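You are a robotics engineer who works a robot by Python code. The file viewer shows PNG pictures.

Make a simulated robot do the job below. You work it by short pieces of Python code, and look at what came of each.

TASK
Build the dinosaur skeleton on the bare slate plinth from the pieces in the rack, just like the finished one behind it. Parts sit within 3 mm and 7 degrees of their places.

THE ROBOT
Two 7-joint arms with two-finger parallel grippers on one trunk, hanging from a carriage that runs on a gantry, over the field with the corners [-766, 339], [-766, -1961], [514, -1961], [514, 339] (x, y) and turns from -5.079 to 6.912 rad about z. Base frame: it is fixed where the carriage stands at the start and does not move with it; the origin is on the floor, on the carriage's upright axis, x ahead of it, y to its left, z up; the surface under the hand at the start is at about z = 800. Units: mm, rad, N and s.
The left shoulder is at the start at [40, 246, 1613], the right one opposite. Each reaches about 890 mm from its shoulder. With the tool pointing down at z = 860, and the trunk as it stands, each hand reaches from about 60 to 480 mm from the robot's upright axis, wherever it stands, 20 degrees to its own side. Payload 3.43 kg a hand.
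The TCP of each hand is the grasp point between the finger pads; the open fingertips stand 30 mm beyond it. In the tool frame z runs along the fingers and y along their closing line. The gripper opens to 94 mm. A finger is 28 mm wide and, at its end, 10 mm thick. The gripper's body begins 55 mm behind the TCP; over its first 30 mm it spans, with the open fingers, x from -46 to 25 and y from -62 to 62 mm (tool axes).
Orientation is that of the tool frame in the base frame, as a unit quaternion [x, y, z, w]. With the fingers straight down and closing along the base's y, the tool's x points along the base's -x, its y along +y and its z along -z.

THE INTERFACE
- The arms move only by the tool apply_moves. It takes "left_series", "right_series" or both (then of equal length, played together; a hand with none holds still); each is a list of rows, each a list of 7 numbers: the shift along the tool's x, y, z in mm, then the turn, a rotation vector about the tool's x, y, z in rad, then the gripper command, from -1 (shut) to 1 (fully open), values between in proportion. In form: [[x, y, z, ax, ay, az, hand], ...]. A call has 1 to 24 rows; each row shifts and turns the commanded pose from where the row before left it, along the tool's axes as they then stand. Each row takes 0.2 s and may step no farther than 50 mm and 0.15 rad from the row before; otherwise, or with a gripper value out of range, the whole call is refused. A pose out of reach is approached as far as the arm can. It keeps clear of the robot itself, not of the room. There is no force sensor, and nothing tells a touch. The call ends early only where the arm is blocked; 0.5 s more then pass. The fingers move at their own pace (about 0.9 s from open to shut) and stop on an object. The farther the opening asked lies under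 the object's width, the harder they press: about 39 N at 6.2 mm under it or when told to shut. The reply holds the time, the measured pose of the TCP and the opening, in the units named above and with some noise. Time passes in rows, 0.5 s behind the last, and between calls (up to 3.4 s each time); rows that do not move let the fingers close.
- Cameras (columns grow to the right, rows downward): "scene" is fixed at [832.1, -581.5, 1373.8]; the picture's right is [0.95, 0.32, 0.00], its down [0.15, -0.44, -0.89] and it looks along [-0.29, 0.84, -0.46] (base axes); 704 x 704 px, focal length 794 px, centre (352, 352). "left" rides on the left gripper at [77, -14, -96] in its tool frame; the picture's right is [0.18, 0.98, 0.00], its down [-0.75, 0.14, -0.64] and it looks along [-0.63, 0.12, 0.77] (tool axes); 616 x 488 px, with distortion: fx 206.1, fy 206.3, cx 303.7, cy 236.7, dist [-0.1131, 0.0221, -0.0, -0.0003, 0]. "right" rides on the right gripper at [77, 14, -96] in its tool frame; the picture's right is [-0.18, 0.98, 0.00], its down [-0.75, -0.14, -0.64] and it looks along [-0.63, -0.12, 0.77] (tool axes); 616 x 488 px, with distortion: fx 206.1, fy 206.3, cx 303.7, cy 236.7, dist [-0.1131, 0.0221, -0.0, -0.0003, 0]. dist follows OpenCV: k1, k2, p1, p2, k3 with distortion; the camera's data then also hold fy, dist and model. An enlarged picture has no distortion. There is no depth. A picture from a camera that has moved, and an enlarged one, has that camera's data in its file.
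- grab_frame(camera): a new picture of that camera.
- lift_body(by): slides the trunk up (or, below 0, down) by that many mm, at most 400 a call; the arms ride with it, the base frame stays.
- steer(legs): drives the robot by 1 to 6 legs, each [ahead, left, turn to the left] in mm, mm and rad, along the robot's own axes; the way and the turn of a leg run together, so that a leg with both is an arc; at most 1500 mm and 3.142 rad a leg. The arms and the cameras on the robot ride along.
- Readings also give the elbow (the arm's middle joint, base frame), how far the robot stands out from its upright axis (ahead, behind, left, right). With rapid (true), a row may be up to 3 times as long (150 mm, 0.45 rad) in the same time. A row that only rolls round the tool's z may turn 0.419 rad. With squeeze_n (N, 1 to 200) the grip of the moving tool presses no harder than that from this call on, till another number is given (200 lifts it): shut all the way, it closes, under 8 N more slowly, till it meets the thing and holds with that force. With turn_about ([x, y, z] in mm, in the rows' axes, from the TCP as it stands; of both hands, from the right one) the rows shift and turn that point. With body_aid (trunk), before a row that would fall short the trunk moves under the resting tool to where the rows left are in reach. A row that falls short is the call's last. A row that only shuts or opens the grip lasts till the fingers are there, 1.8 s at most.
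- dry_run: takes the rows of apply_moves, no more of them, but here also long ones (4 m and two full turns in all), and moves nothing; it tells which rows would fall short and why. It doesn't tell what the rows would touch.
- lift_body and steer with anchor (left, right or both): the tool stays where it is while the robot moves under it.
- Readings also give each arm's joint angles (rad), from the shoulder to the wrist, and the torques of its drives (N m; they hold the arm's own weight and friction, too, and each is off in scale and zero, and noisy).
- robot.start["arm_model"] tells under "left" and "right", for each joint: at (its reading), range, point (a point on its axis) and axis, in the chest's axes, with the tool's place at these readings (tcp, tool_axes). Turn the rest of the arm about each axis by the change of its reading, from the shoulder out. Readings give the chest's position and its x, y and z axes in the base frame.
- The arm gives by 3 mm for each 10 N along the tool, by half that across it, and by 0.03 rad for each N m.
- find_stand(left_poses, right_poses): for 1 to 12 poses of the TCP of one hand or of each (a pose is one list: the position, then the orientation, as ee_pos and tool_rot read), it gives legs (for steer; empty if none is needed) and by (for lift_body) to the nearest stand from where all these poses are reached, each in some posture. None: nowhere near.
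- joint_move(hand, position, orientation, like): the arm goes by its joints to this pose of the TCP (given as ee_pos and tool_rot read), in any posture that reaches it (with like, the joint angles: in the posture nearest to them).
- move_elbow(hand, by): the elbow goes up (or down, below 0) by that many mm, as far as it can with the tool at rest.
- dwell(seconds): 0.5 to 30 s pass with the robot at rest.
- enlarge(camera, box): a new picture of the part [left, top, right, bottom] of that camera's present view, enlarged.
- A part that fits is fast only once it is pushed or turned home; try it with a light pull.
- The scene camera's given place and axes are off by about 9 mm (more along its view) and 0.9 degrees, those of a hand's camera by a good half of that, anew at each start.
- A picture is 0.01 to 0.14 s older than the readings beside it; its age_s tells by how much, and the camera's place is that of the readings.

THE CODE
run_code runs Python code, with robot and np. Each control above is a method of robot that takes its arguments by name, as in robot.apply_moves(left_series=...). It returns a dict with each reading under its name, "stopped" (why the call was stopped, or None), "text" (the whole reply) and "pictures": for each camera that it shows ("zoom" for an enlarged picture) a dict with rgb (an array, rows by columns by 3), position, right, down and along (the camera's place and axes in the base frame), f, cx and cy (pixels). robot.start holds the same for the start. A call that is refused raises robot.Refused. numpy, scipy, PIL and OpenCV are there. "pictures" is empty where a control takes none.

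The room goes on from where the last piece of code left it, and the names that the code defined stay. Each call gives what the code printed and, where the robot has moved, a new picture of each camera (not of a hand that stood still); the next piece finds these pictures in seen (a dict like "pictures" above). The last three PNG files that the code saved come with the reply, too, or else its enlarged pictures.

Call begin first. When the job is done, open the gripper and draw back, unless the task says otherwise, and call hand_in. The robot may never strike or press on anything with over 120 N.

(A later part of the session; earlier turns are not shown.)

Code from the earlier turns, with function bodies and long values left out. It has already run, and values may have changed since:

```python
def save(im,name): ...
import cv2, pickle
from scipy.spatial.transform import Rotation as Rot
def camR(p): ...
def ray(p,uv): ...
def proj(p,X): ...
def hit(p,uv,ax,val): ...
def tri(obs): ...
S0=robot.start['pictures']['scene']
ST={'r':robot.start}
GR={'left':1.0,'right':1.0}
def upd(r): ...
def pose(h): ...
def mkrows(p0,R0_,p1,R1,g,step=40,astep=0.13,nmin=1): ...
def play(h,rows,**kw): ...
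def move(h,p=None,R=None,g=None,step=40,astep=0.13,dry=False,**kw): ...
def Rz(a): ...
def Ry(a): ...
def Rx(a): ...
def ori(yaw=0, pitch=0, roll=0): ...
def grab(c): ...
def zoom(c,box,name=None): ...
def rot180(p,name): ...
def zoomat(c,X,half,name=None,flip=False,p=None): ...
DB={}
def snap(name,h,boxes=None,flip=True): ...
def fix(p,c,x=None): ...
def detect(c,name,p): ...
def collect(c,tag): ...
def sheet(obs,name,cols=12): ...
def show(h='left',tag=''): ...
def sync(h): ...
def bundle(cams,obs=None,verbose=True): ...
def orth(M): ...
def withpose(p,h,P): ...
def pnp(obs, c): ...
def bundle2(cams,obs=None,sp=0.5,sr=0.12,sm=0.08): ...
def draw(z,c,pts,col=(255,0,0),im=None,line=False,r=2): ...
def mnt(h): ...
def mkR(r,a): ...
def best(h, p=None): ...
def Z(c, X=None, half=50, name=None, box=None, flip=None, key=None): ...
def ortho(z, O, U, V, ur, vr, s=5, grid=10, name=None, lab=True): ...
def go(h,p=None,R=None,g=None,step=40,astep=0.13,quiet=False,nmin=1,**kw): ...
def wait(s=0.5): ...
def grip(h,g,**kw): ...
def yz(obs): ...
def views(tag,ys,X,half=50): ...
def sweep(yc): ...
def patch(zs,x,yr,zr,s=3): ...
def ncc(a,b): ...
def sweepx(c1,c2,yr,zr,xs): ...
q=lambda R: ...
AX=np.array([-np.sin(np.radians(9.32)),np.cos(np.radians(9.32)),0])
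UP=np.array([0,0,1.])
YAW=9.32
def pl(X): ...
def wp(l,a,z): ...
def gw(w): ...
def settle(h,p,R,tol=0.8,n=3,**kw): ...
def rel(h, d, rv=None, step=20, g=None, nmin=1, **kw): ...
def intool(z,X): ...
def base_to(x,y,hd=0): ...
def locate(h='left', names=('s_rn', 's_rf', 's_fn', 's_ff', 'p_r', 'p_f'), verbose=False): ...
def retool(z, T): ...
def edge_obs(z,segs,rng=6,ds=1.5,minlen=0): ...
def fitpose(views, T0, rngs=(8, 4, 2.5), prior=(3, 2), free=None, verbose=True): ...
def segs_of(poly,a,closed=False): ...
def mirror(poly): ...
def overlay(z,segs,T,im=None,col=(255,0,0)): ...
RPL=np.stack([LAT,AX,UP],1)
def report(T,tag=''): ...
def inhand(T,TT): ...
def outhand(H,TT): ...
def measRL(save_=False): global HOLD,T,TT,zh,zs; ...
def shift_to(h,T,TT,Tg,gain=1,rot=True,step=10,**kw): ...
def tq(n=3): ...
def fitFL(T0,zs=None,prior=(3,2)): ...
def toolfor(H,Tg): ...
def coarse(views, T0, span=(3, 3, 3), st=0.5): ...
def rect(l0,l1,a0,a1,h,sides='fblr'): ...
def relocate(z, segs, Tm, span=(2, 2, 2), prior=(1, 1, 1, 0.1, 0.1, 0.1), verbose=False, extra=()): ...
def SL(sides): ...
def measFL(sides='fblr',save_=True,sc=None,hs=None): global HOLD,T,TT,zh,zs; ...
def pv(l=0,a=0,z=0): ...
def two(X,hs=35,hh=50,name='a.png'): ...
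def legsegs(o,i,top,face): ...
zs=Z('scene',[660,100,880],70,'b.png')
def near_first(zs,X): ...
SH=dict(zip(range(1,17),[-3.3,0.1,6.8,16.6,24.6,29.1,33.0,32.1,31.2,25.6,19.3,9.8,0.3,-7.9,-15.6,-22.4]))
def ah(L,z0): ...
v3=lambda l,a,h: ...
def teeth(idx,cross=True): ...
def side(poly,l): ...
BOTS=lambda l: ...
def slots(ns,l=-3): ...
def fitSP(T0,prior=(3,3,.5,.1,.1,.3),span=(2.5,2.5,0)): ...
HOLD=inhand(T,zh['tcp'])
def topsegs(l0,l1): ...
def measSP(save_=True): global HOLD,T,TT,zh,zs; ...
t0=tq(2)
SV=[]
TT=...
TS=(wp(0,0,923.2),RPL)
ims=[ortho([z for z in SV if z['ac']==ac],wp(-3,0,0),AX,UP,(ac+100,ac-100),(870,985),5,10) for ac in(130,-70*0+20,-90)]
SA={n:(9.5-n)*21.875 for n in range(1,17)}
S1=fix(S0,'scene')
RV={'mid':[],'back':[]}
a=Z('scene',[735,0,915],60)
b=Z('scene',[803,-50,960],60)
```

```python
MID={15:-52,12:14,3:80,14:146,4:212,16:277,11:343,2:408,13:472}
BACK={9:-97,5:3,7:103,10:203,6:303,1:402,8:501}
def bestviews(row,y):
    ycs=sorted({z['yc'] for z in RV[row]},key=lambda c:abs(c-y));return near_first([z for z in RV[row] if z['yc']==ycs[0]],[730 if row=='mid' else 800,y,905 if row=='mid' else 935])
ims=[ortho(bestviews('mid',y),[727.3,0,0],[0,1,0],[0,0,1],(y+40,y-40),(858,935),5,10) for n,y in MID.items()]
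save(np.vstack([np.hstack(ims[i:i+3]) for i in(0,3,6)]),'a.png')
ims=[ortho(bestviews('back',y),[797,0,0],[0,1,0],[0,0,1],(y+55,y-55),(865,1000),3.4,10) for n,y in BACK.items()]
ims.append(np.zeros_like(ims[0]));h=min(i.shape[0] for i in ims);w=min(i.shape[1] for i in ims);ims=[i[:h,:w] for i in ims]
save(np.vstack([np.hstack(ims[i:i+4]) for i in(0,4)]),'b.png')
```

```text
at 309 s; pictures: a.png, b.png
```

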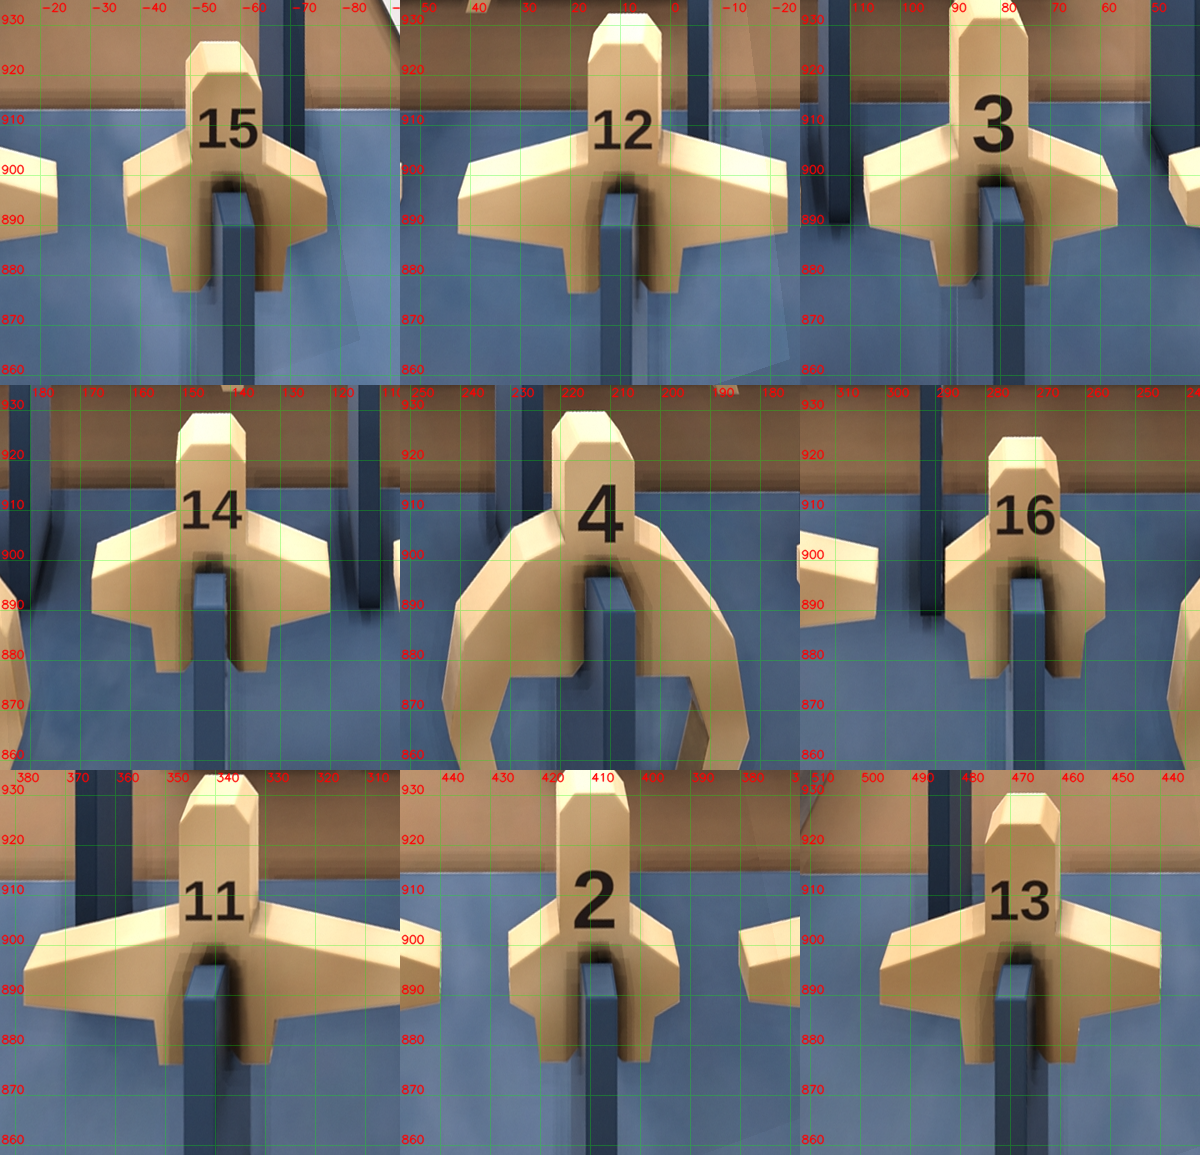

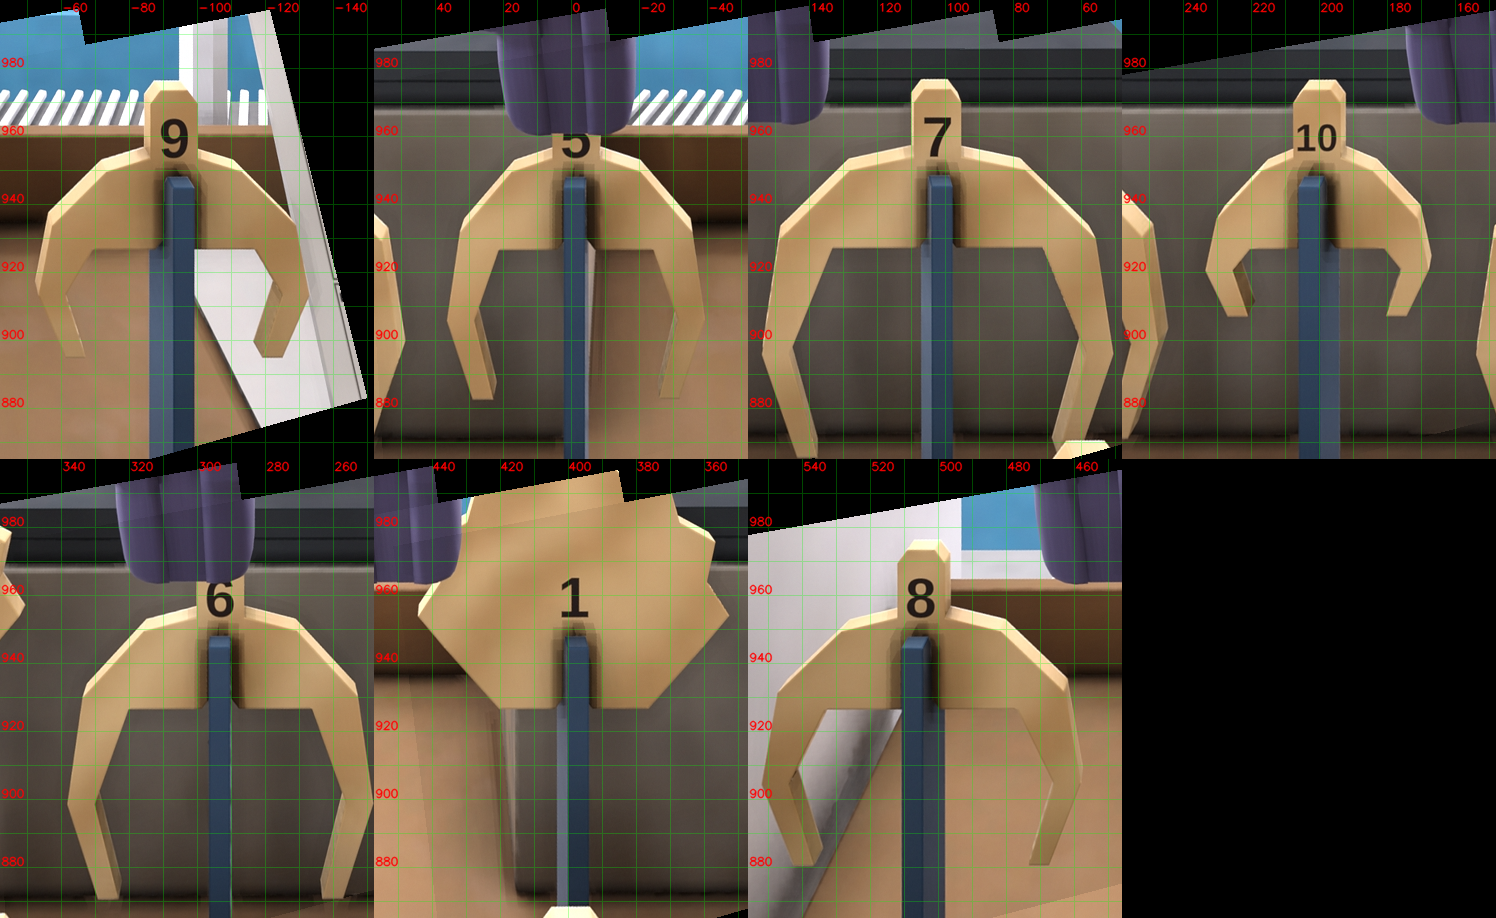

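```python
PY={15:-57.3,12:9.4,3:81.3,14:143.8,4:212.1,16:272.3,11:340.1,2:409.1,13:468,9:-93.3,5:-1.3,7:102.3,10:200.7,6:303.3,1:398.5,8:505.2}
TOP={15:44,12:50,3:54,14:46,4:46.5,16:42,11:52,2:54,13:48,9:46.5,5:46.5,7:46.5,10:46.5,6:46.5,8:46.5}
TIP={16:29.7,15:30.7,14:31,13:32.2,12:32.5,11:34,2:36,3:36,4:31.8,5:30,6:30,7:30,8:30,9:30,10:30}
VW={15:20,12:33,3:24.7,14:23.8,16:16,11:38,2:17,13:28}
RIB={4:(30,6.5,-13,-31),5:(37.7,5.4,-21,-44.4),6:(44.9,3.3,-28.5,-56.4),7:(51.7,3,-31.4,-61.5),8:(46.8,4.5,-22.3,-46.4),9:(39.9,6.8,-13.5,-32),10:(32.7,7.7,-6.4,-20)}
def outline(n):
    if n in VW: W=VW[n];return [(5.5,0),(11,0),(12,8.8),(W,12),(W,19),(7,25.5)]
    W,h2,k,t=RIB[n];return [(5.5,0),(.6*W,0),(W-8,k),(.8*W-5.7,t),(.8*W,t),(W,k),(.9*W,h2),(.5*W,23),(7,26)]
def low(n): return min(h for l,h in outline(n))
RRACK=Rz(-90)   # piece frame in the rack: its l axis along -y, its a axis along +x
def rackT(n): return (np.array([729.5,PY[n],877.3]) if n in MID else np.array([799.3,PY[n],927.3])),RRACK
def tabsegs(n,full=True):
    t=TOP[n];o=outline(n);S=[]
    pr=[(-4,t),(4,t),(7,t-3.7),(7,26)]
    for a in(-3,3): S+=segs_of(pr,a)
    S+=[(v3(l,-3,h),v3(l,3,h)) for l,h in pr[:3]]
    if full:
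        w=o[::-1][:2] if n in VW else o[::-1][:3]
        for a in(-3,3): S+=segs_of(w,a)
        S+=[(v3(l,-3,h),v3(l,3,h)) for l,h in w[1:]]
    return S
class Halt(Exception): pass
def chk(r):
    if r.get('stopped') or 'short' in r['text']: raise Halt(r['text'][:900])
    return r
def mv(p,R,step=40,g=None,astep=0.13):
    P0,R0_=best('left')
    if g is not None: GR['left']=g
    return chk(play('left',mkrows(P0,R0_,np.array(p,float),R,GR['left'],step,astep)))
def need_base(x,y,tol=25):
    c=ST['r']['chest position']
    if abs(c[0]-x)>tol or abs(c[1]-y)>tol: base_to(x,y)
def fitTab(n,T0,span=(3,3,0),full=True):
    zh=Z('left',T0[0]+T0[1]@[8,0,TOP[n]-8],50);S=tabsegs(n,full);V=[(zh,S)]
    T=fitpose(V,coarse(V,T0,span,0.4),rngs=(3.5,2.5),prior=(3,3,.4,.1,.1,.1),verbose=False);return T,zh,S
def gpoint(n,T): return T[0]+T[1]@np.array([0,0,TIP[n]+30])
R90=ori(90,0)
def hover_pick(n):
    T0=rackT(n);G=gpoint(n,T0)
    P,R=best('left')
    if P[2]<1075: mv([P[0],P[1],1080],R)
    need_base(320 if n in BACK else 300,float(np.clip(PY[n]-300,-140,90)) if not 40<PY[n]<380 else -30,30)
    mv([G[0],G[1],1080],R90,g=gw(20))
    mv(G+[0,0,28],R90);wait()
    T,zh,S=fitTab(n,T0);print(n,'found',T[0],'off',T[0]-T0[0]);return T,zh,S
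mv([680,400,1080],ori(45,10))
n=2;T,zh,S=hover_pick(n);save(overlay(zh,S,T),'b.png')
```

```text
base [299.5, 90.7, 1586.0] [299.5, 90.4, -0.005]
2 found [728.43 409.77 877.28] off [-1.07  0.67 -0.02]
at 316 s; pictures: scene, right, left, b.png
```

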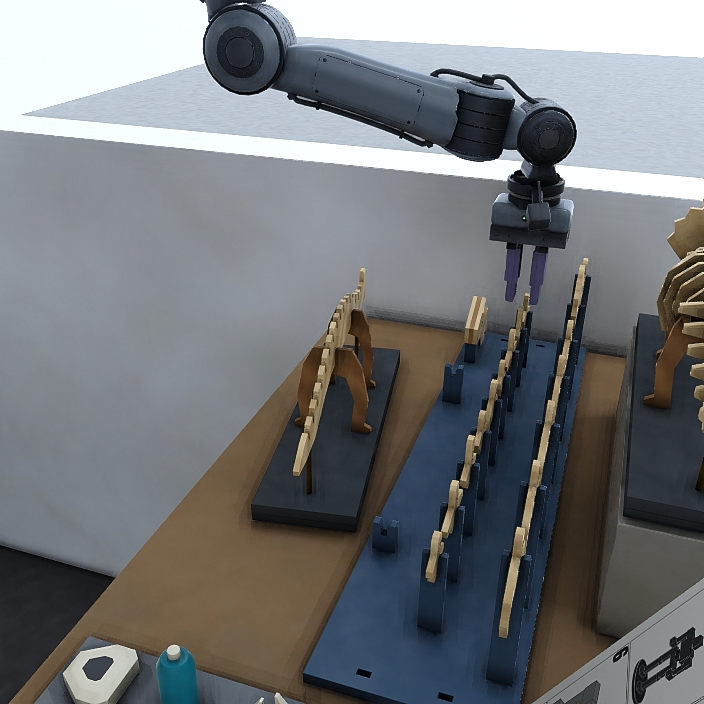

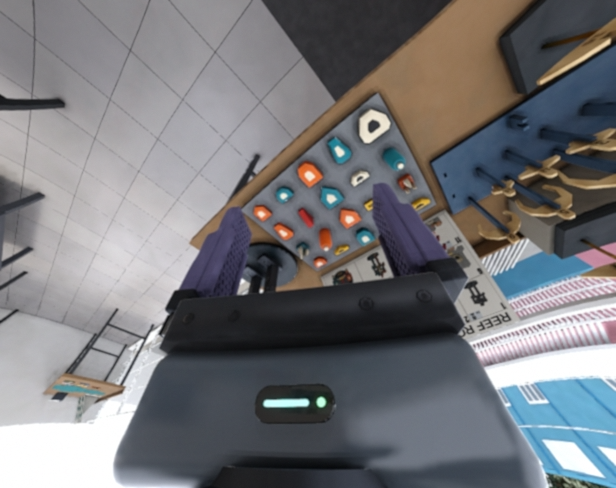

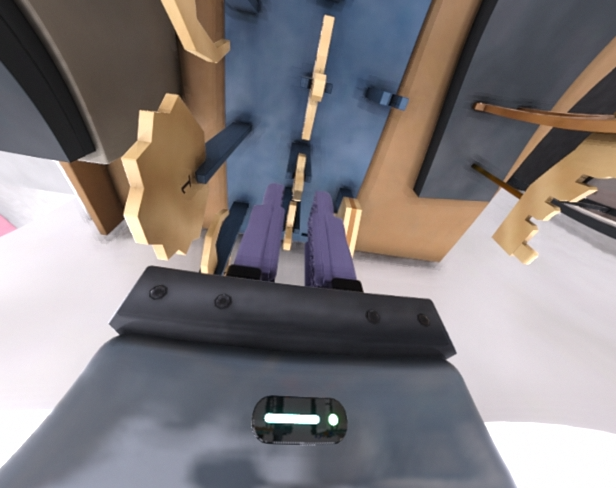

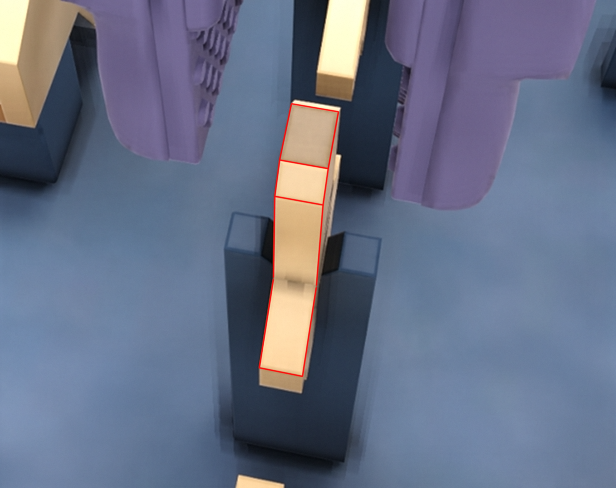

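```python
def take(n,T,zh,force=40):
    global HOLD
    chk(rel('left',gpoint(n,T)-zh['tcp'][0],step=8));wait()
    for i in range(3):
        T,zh,S=fitTab(n,T,span=(2.4,2.4,0));e=intool(zh,gpoint(n,T))
        if abs(e[1])<0.8 and abs(e[0])<2 and abs(e[2])<1.5: break
        chk(rel('left',zh['tcp'][1]@e));wait()
    w=grip('left',-1,squeeze_n=force);w=wait()['left_width'];print(n,'grip pt in tool',e,'width',w)
    if not 4<w<6.5: raise Halt('odd width')
    t0=tq(1)
    chk(rel('left',[0,0,8],step=2));d=tq(1)-t0
    if abs(d[3])>2: raise Halt('pull %s'%d)
    chk(rel('left',[0,0,22],step=6));wait()
    B=best('left');H=(np.array([e[0],0,e[2]])+B[1].T@np.array([0,0,-TIP[n]-30]),B[1].T@RRACK)
    T=outhand(H,B);zh=Z('left',T[0]+T[1]@[8,0,TOP[n]-14],50);V=[(zh,S)]
    T=fitpose(V,coarse(V,T,(1.2,1.2,0),0.4),rngs=(3.5,2.5),prior=(2,2,.4,.4,.4,.4),verbose=False)
    HOLD=inhand(T,zh['tcp']);print('hold',HOLD[0],'rot',np.degrees(Rot.from_matrix(T[1]@RRACK.T).as_rotvec()),'w',ST['r']['left_width'])
    return overlay(zh,S,T)
im=take(2,T,zh);save(im,'b.png')
```

```text
2 grip pt in tool [-0.06 -0.72  0.31] width 4.8
hold [ 0.39  0.22 66.38] rot [ 0.1  -0.91  0.05] w 4.8
at 324 s; pictures: scene, left, b.png
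```

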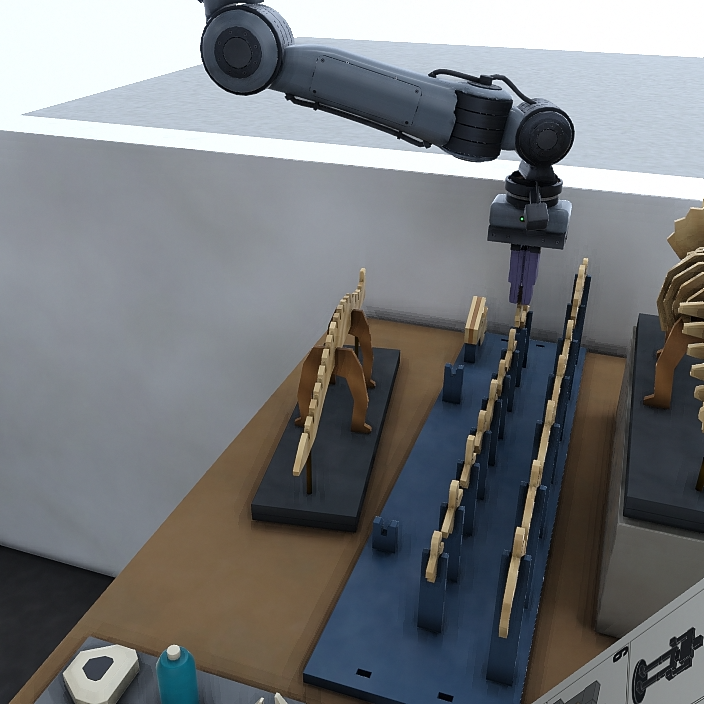

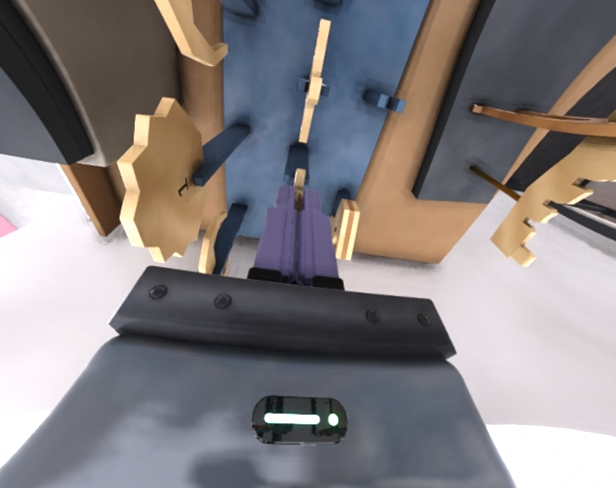

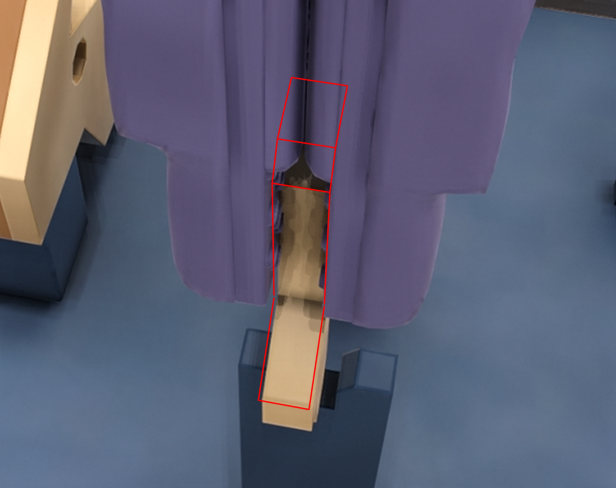

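```python
RTG=RPL@Rz(180);RY=ori(YAW,0)
TS=(wp(0,0,923.3),RPL)
def seat(n): return 923.3+SH[n]-10
def heldsegs(n):
    o=outline(n)[::-1];w=o[:3] if n in VW else o[:4];S=[]
    w=[(w[0][0]+(w[1][0]-w[0][0])*.3,w[0][1]+(w[1][1]-w[0][1])*.3)]+w[1:]
    for a in(-3,3): S+=segs_of(w,a)
    return S+[(v3(l,-3,h),v3(l,3,h)) for l,h in w[1:]]
def scenesegs(n):
    o=[(3.2,10),(3.2,3)]+outline(n);o[-1]=((o[-1][0]+o[-2][0])/2,(o[-1][1]+o[-2][1])/2)
    return segs_of(o,3)+segs_of(mirror(o),3)
def spinesegs(n):
    ns=[k for k in range(n-3,n+4) if 1<=k<=16 and k not in PLACED and k!=n]
    S=slots(ns)
    for A,B in BOTS(-3):
        a0,a1=max(A[1],B[1]),min(A[1],B[1]);lo,hi=max(a1,SA[n]-70),min(a0,SA[n]+70)
        if hi-lo>6: f=lambda a:A+(B-A)*(a-A[1])/(B[1]-A[1]);S.append((f(hi),f(lo)))
    return S
PLACED=[]
def carry(n,above=8):
    zt=max(1075,1005-low(n)+TIP[n]+30)
    P,R=best('left');mv([P[0],P[1],zt],R,step=30)
    X=wp(0,SA[n],zt)
    c=ST['r']['chest position']
    if abs(c[0]-280)>45 or abs(c[1]+30)>30:
        mv([(P[0]+X[0])/2,(P[1]+X[1])/2,zt],ori(60,0));base_to(280,-30 if n>4 else 0)
    mv(X,RY)
    Tg=(wp(0,SA[n],923.3+SH[n]+12+above),RTG);P,R=toolfor(HOLD,Tg)
    mv(P+[0,0,25],RY,step=20);wait();mv(P,RY,step=8);wait()
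def meas(n,pics=True):
    global TT,T,zs,zh,HOLD
    zh=Z('left',wp(-3,SA[n],923.3+SH[n]+3),80);S=spinesegs(n)
    B=zh['tcp'];TT=relocate(zh,S,TS,span=(0,2,2),prior=(.5,1,1,.1,.1,.1));zh=retool(zh,TT)
    T=outhand(HOLD,TT);zs=Z('scene',T[0]+[0,0,5],55)
    V=[(zs,scenesegs(n)),(zh,heldsegs(n))]
    T=fitpose(V,coarse(V[:1],T,(2,0,2),.4),rngs=(4,2.5),prior=(2,1,2,.3,1,.3),verbose=False)
    p=pl(T[0]);e=np.degrees(Rot.from_matrix(T[1]@RTG.T).as_rotvec())@RPL
    print(n,'dl %.2f da %.2f dz %.2f'%(p[0],p[1]-SA[n],p[2]-seat(n)),'rot',e,'corr',(TT[0]-B[0])@RPL,'hold',inhand(T,TT)[0])
    im=np.hstack([overlay(zh,S,TS,overlay(zh,heldsegs(n),T),(0,255,0)),cv2.resize(overlay(zs,scenesegs(n),T),(488,488),interpolation=cv2.INTER_AREA)])
    return np.array([p[0],p[1]-SA[n],p[2]-seat(n)]),e,im
def refit_hold(n):
    global HOLD
    B=best('left');H=(HOLD[0]*[1,0,1],R90.T@RRACK);T=outhand(H,B);zh=Z('left',T[0]+T[1]@[12,0,15],50);T=outhand(H,zh['tcp']);V=[(zh,heldsegs(n))]
    T=fitpose(V,coarse(V,T,(1.6,.8,0),0.4),rngs=(3.5,2.5),prior=(2,2,.4,.1,.1,.1),verbose=False);HOLD=inhand(T,zh['tcp']);print('hold',HOLD[0]);return overlay(zh,heldsegs(n),T)
im0=refit_hold(2)
carry(2)
d,e,im=meas(2);save(im,'a.png');save(im0,'b.png')
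```

```text
hold [-0.14  0.02 66.35]
base [280.2, 0.1, 1585.3] [278.1, -0.0, -0.007]
Traceback (most recent call last):
  File "code68", line 47, in <module>
    carry(2)
    ~~~~~^^^
  File "code68", line 30, in carry
    mv(P+[0,0,25],RY,step=20);wait();mv(P,RY,step=8);wait()
                                     ~~^^^^^^^^^^^^^
  File "code66", line 30, in mv
    return chk(play('left',mkrows(P0,R0_,np.array(p,float),R,GR['left'],step,astep)))
  File "code66", line 25, in chk
    if r.get('stopped') or 'short' in r['text']: raise Halt(r['text'][:900])
                                                 ^^^^^^^^^^^^^^^^^^^^^^^^^^^
Halt: t: 335.4
left_ee_pos: [510.4, 368.2, 1022.3]
left_tool_rot: [-0.079, 0.997, 0.0, 0.001]
left_width: 4.8
left_joint angles: [-0.351, -0.215, 0.351, 1.929, 0.976, -1.487, -1.215]
left_joint torques: [2.26, 1.04, -1.29, 7.31, -0.04, 0.12, 0.01]
left_elbow: [234.0, 186.8, 1262.4]
left hand out of reach, approached as far as the arm can: row 3 (row 3: the arm would meet the robot's body; short by 6.0 mm and 0.0 rad)
right_ee_pos: [384.0, -400.0, 1150.3]
right_tool_rot: [0.261, 0.965, -0.002, 0.0]
right_width: 94.1
right_joint angles: [1.065, 1.862, -2.107, 2.443, -0.672, -0.593, 2.34]
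right_joint torques: [-0.6, 8.5, 3.0, 3.53, -0.09, 0.09, -0.01]
right_elbow: [246.8, -580.0, 1608.6]
left joints allow a turn about the tool's z of: [0.0, -4.712]
trunk travel left (down, up): [-739.0, 42.0]
robot x, y, heading: [278.0, -0.4, -0.007]
stands out: [276.0, 118.0, 420.0, 654.0]
chest position: [279.
at 335 s; pictures: scene, right, left, 1294_zoom.png
```

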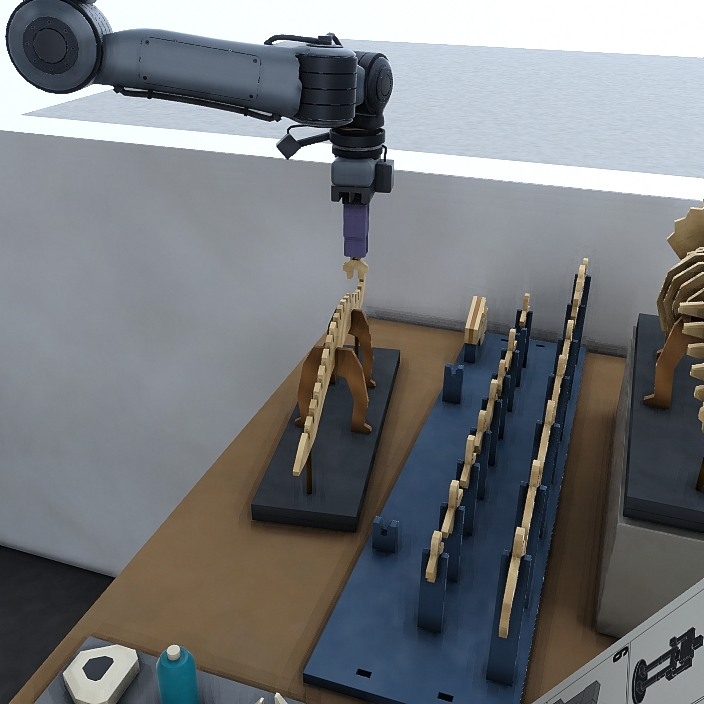

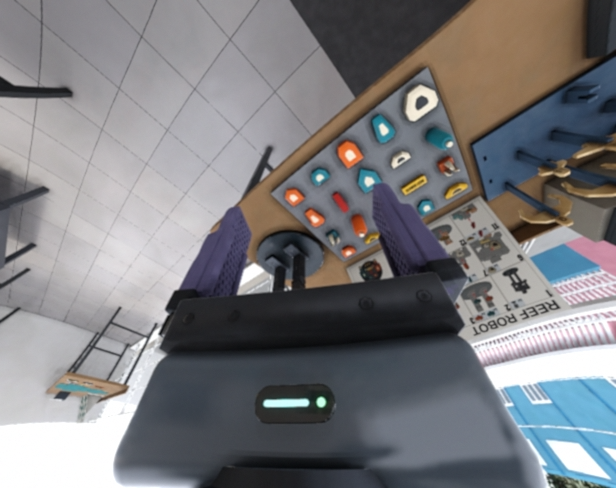

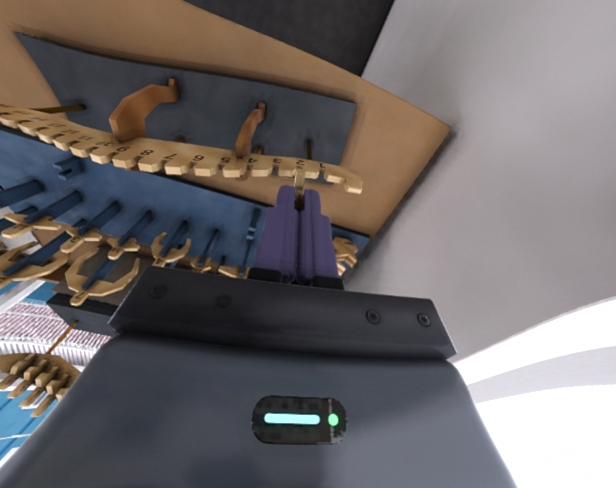

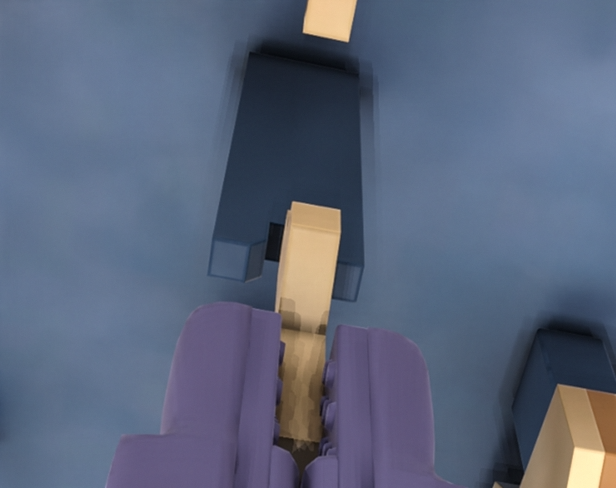

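```python
def carry(n,above=8):
    zt=max(1075,1005-low(n)+TIP[n]+30)
    P,R=best('left');mv([P[0],P[1],zt],R,step=30)
    X=wp(0,SA[n],zt);bx,by=235,float(np.clip(X[1]-225,-150,140))
    c=np.array(ST['r']['chest position']);dl=np.array([bx-c[0],by-c[1],0])
    if np.abs(dl).max()>30:
        Q=X-dl;Q[0]=np.clip(Q[0],520,700);Q[1]=np.clip(Q[1],c[1]+120,min(c[1]+330,440))
        mv(Q,ori(60,0));base_to(bx,by)
    mv(X,RY)
    Tg=(wp(0,SA[n],923.3+SH[n]+12+above),RTG);P,R=toolfor(HOLD,Tg)
    mv(P+[0,0,25],RY,step=20);wait();mv(P,RY,step=8);wait();print('elbow',ST['r']['left_elbow'],ST['r']['left_joint angles'])
carry(2)
d,e,im=meas(2);save(im,'a.png');save(im0,'b.png')
```

```text
base [237.8, 139.0, 1586.5] [237.9, 139.3, -0.0]
elbow [173.5, 379.3, 1262.3] [-0.401, -0.002, -0.199, 1.881, 0.803, -1.452, -0.447]
2 dl 1.15 da -0.00 dz 30.37 rot [ 0.23 -0.62  0.27] corr [-1.35 -0.13  0.46] hold [-0.43 -0.17 65.9 ]
at 345 s; pictures: scene, right, left, a.png, b.png
```

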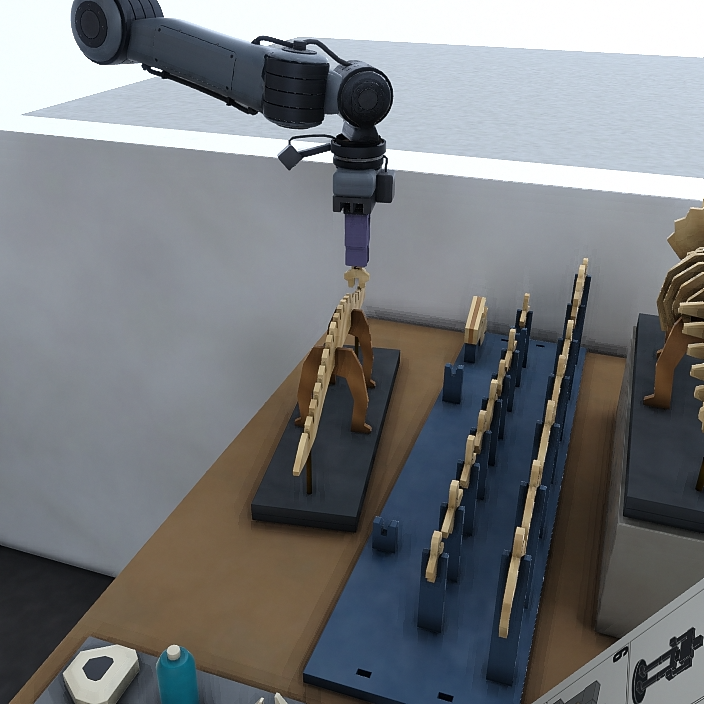

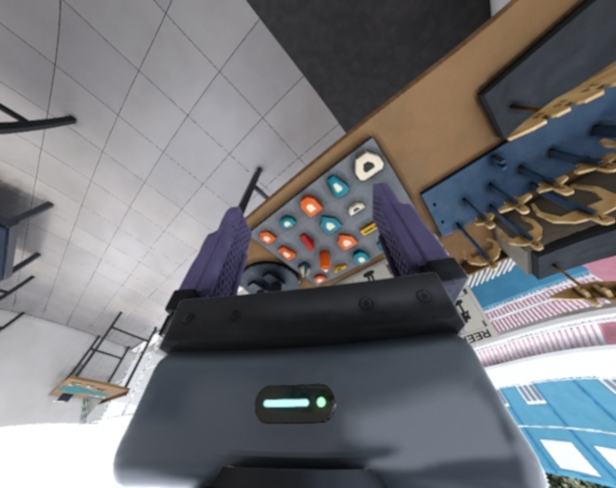

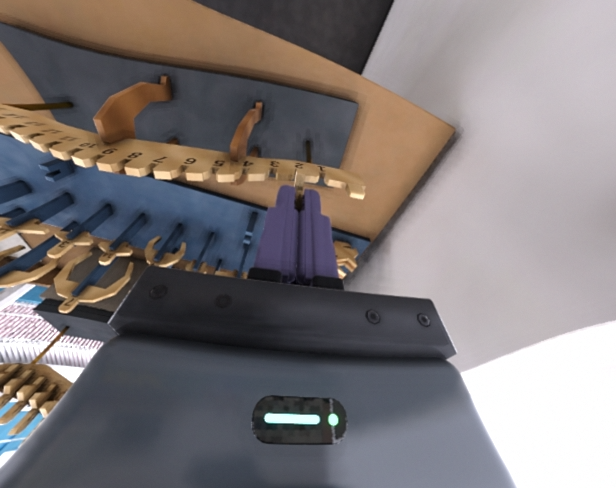

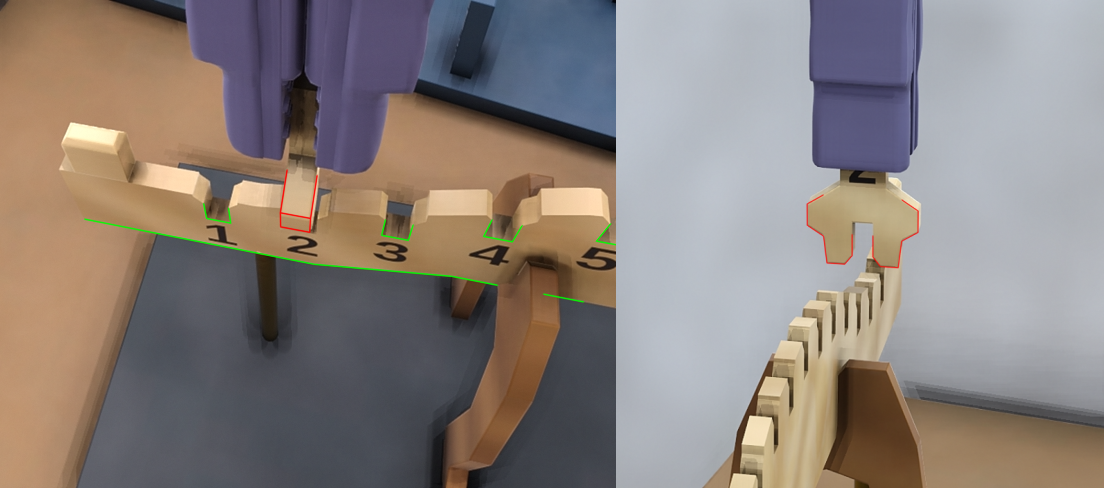

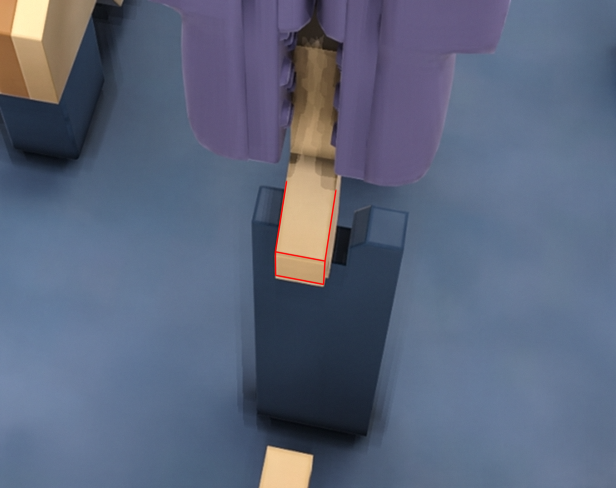

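```python
def seat(n): return 923.3+SH[n]-14
TIP.update({16:32,15:33,14:33,13:34,12:34,11:34.5,10:32,9:31,8:31,7:31,6:31,5:31,4:34.3,3:36})
d=d+[0,0,4]
def align(n,d,dz=18.5,tol=0.9):
    for i in range(4):
        chk(rel('left',pv(-d[0],-d[1],dz-d[2]),step=4));wait()
        d,e,im=meas(n)
        if abs(d[0])<tol and abs(d[1])<tol: return d,im
    raise Halt('not aligned')
d,im=align(2,d);save(im,'a.png')
```

```text
2 dl -0.17 da -0.10 dz 19.35 rot [ 0.17 -0.81  0.19] corr [-1.11 -0.48  0.63] hold [-0.41 -0.08 65.54]
at 347 s; pictures: scene, left, a.png
```

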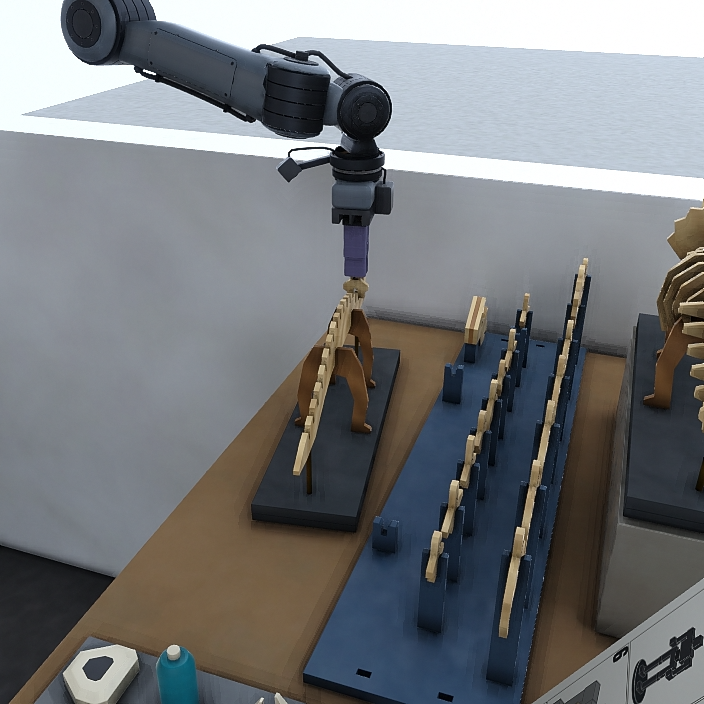

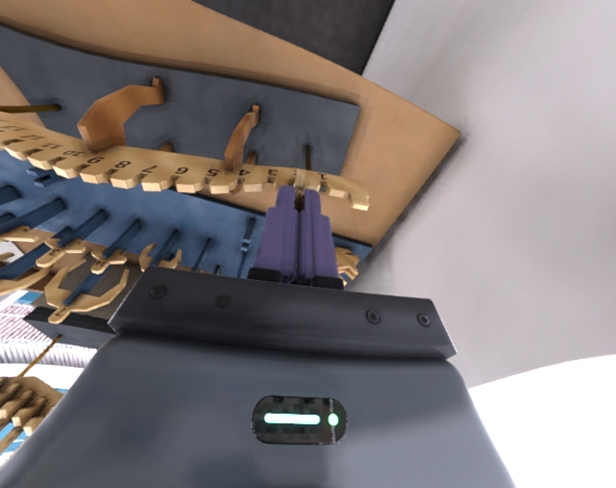

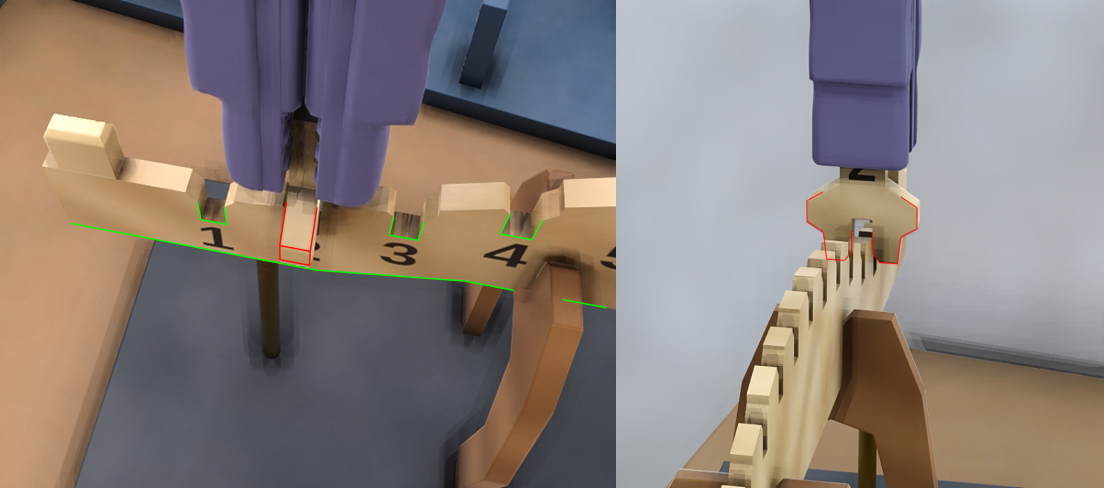

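```python
def fz(t0,k=2): return -(tq(k)-t0)[3]/0.34
def insert(n,d):
    t0=tq(2);z=d[2]
    chk(rel('left',pv(0,0,8-z),step=2));f=fz(t0);print('mid force %.1f'%f)
    if f>4: d,e,im=meas(n);save(im,'a.png');raise Halt('stuck early')
    chk(rel('left',pv(0,0,-8),step=2));f=fz(t0);down=0
    while f<7 and down<8:
        chk(rel('left',pv(0,0,-2),step=2));down+=2;f=fz(t0)
    print('pressed',down,'force %.1f'%f)
    d,e,im=meas(n);return d,f,im,t0
d,f,im,t0=insert(2,d);save(im,'a.png')
```

```text
mid force 0.3
pressed 4 force 9.2
2 dl 0.24 da -0.02 dz -0.02 rot [ 0.24 -0.2   0.2 ] corr [ 0.33 -0.36  0.96] hold [-0.06 -0.08 66.12]
at 355 s; pictures: scene, left, a.png
```

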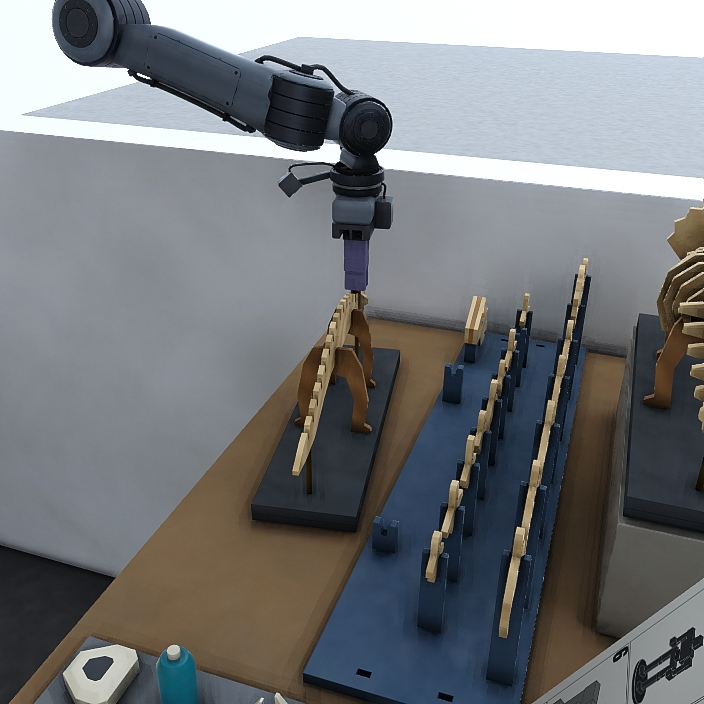

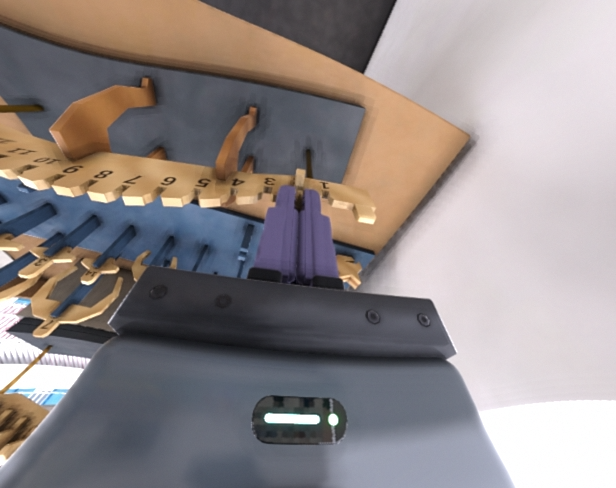

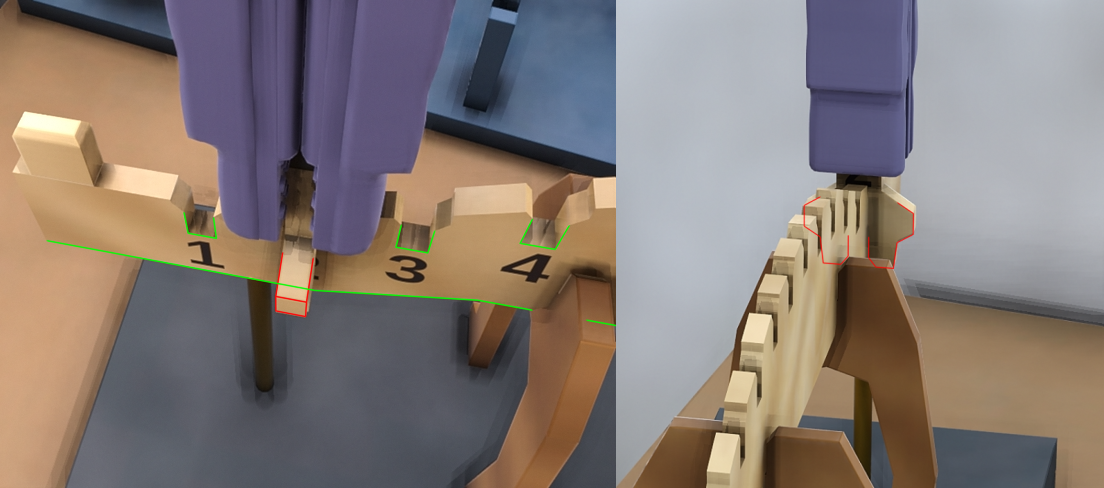

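```python
def release(n,f):
    chk(rel('left',pv(0,0,max(1.2,f*0.3-0.3)),step=2));wait()
    w=grip('left',gw(12));w=wait()['left_width']
    if w<10: w=wait(1)['left_width']
    if w<10: raise Halt('did not open')
    chk(rel('left',[0,0,25],step=5));chk(rel('left',[0,0,25],step=25));wait();PLACED.append(n)
    return Z('left',wp(0,SA[n],seat(n)+20),70)['rgb']
def take(n,T,zh,force=40):
    global HOLD
    chk(rel('left',gpoint(n,T)-zh['tcp'][0],step=8));wait()
    for i in range(3):
        T,zh,S=fitTab(n,T,span=(2.4,2.4,0));e=intool(zh,gpoint(n,T))
        if abs(e[1])<0.8 and abs(e[0])<2 and abs(e[2])<1.2: break
        chk(rel('left',zh['tcp'][1]@e));wait()
    w=grip('left',-1,squeeze_n=force);w=wait()['left_width'];print(n,'grip pt in tool',e,'width',w)
    if not 3.5<w<6.5: raise Halt('odd width')
    t0=tq(1)
    chk(rel('left',[0,0,8],step=2));d=tq(1)-t0
    if abs(d[3])>2: raise Halt('pull %s'%d)
    chk(rel('left',[0,0,24],step=6));wait()
    HOLD=(np.array([e[0],0,e[2]+TIP[n]+30]),R90.T@RRACK)
    return refit_hold(n)
im2=release(2,f)
n=3;T,zh,S=hover_pick(n);i1=overlay(zh,S,T);i2=take(n,T,zh)
save(np.hstack([im2,i1,i2])[::1],'b.png')
carry(n);d,e,im=meas(n);d,im=align(n,d);save(im,'a.png')
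```

```text
base [300.9, -33.1, 1586.4] [302.6, -32.0, 0.003]
3 found [729.04  80.26 877.2 ] off [-0.46 -1.04 -0.1 ]
3 grip pt in tool [ 0.3  -0.24 -0.68] width 4.8
hold [ 0.26 -0.15 65.32]
base [235.1, 121.4, 1586.2] [235.0, 119.3, 0.0]
elbow [155.6, 375.7, 1267.1] [-0.447, 0.035, -0.096, 1.934, 0.098, -1.48, 0.169]
3 dl 0.24 da -0.86 dz 34.18 rot [-0.25 -0.46  0.06] corr [-0.73 -0.38  0.81] hold [-0.34 -0.2  65.57]
3 dl -0.50 da 0.79 dz 18.77 rot [-0.17  0.05  1.36] corr [ 0.52 -0.22  0.32] hold [ 0.09  0.28 65.68]
at 388 s; pictures: scene, right, left, b.png, a.png
```

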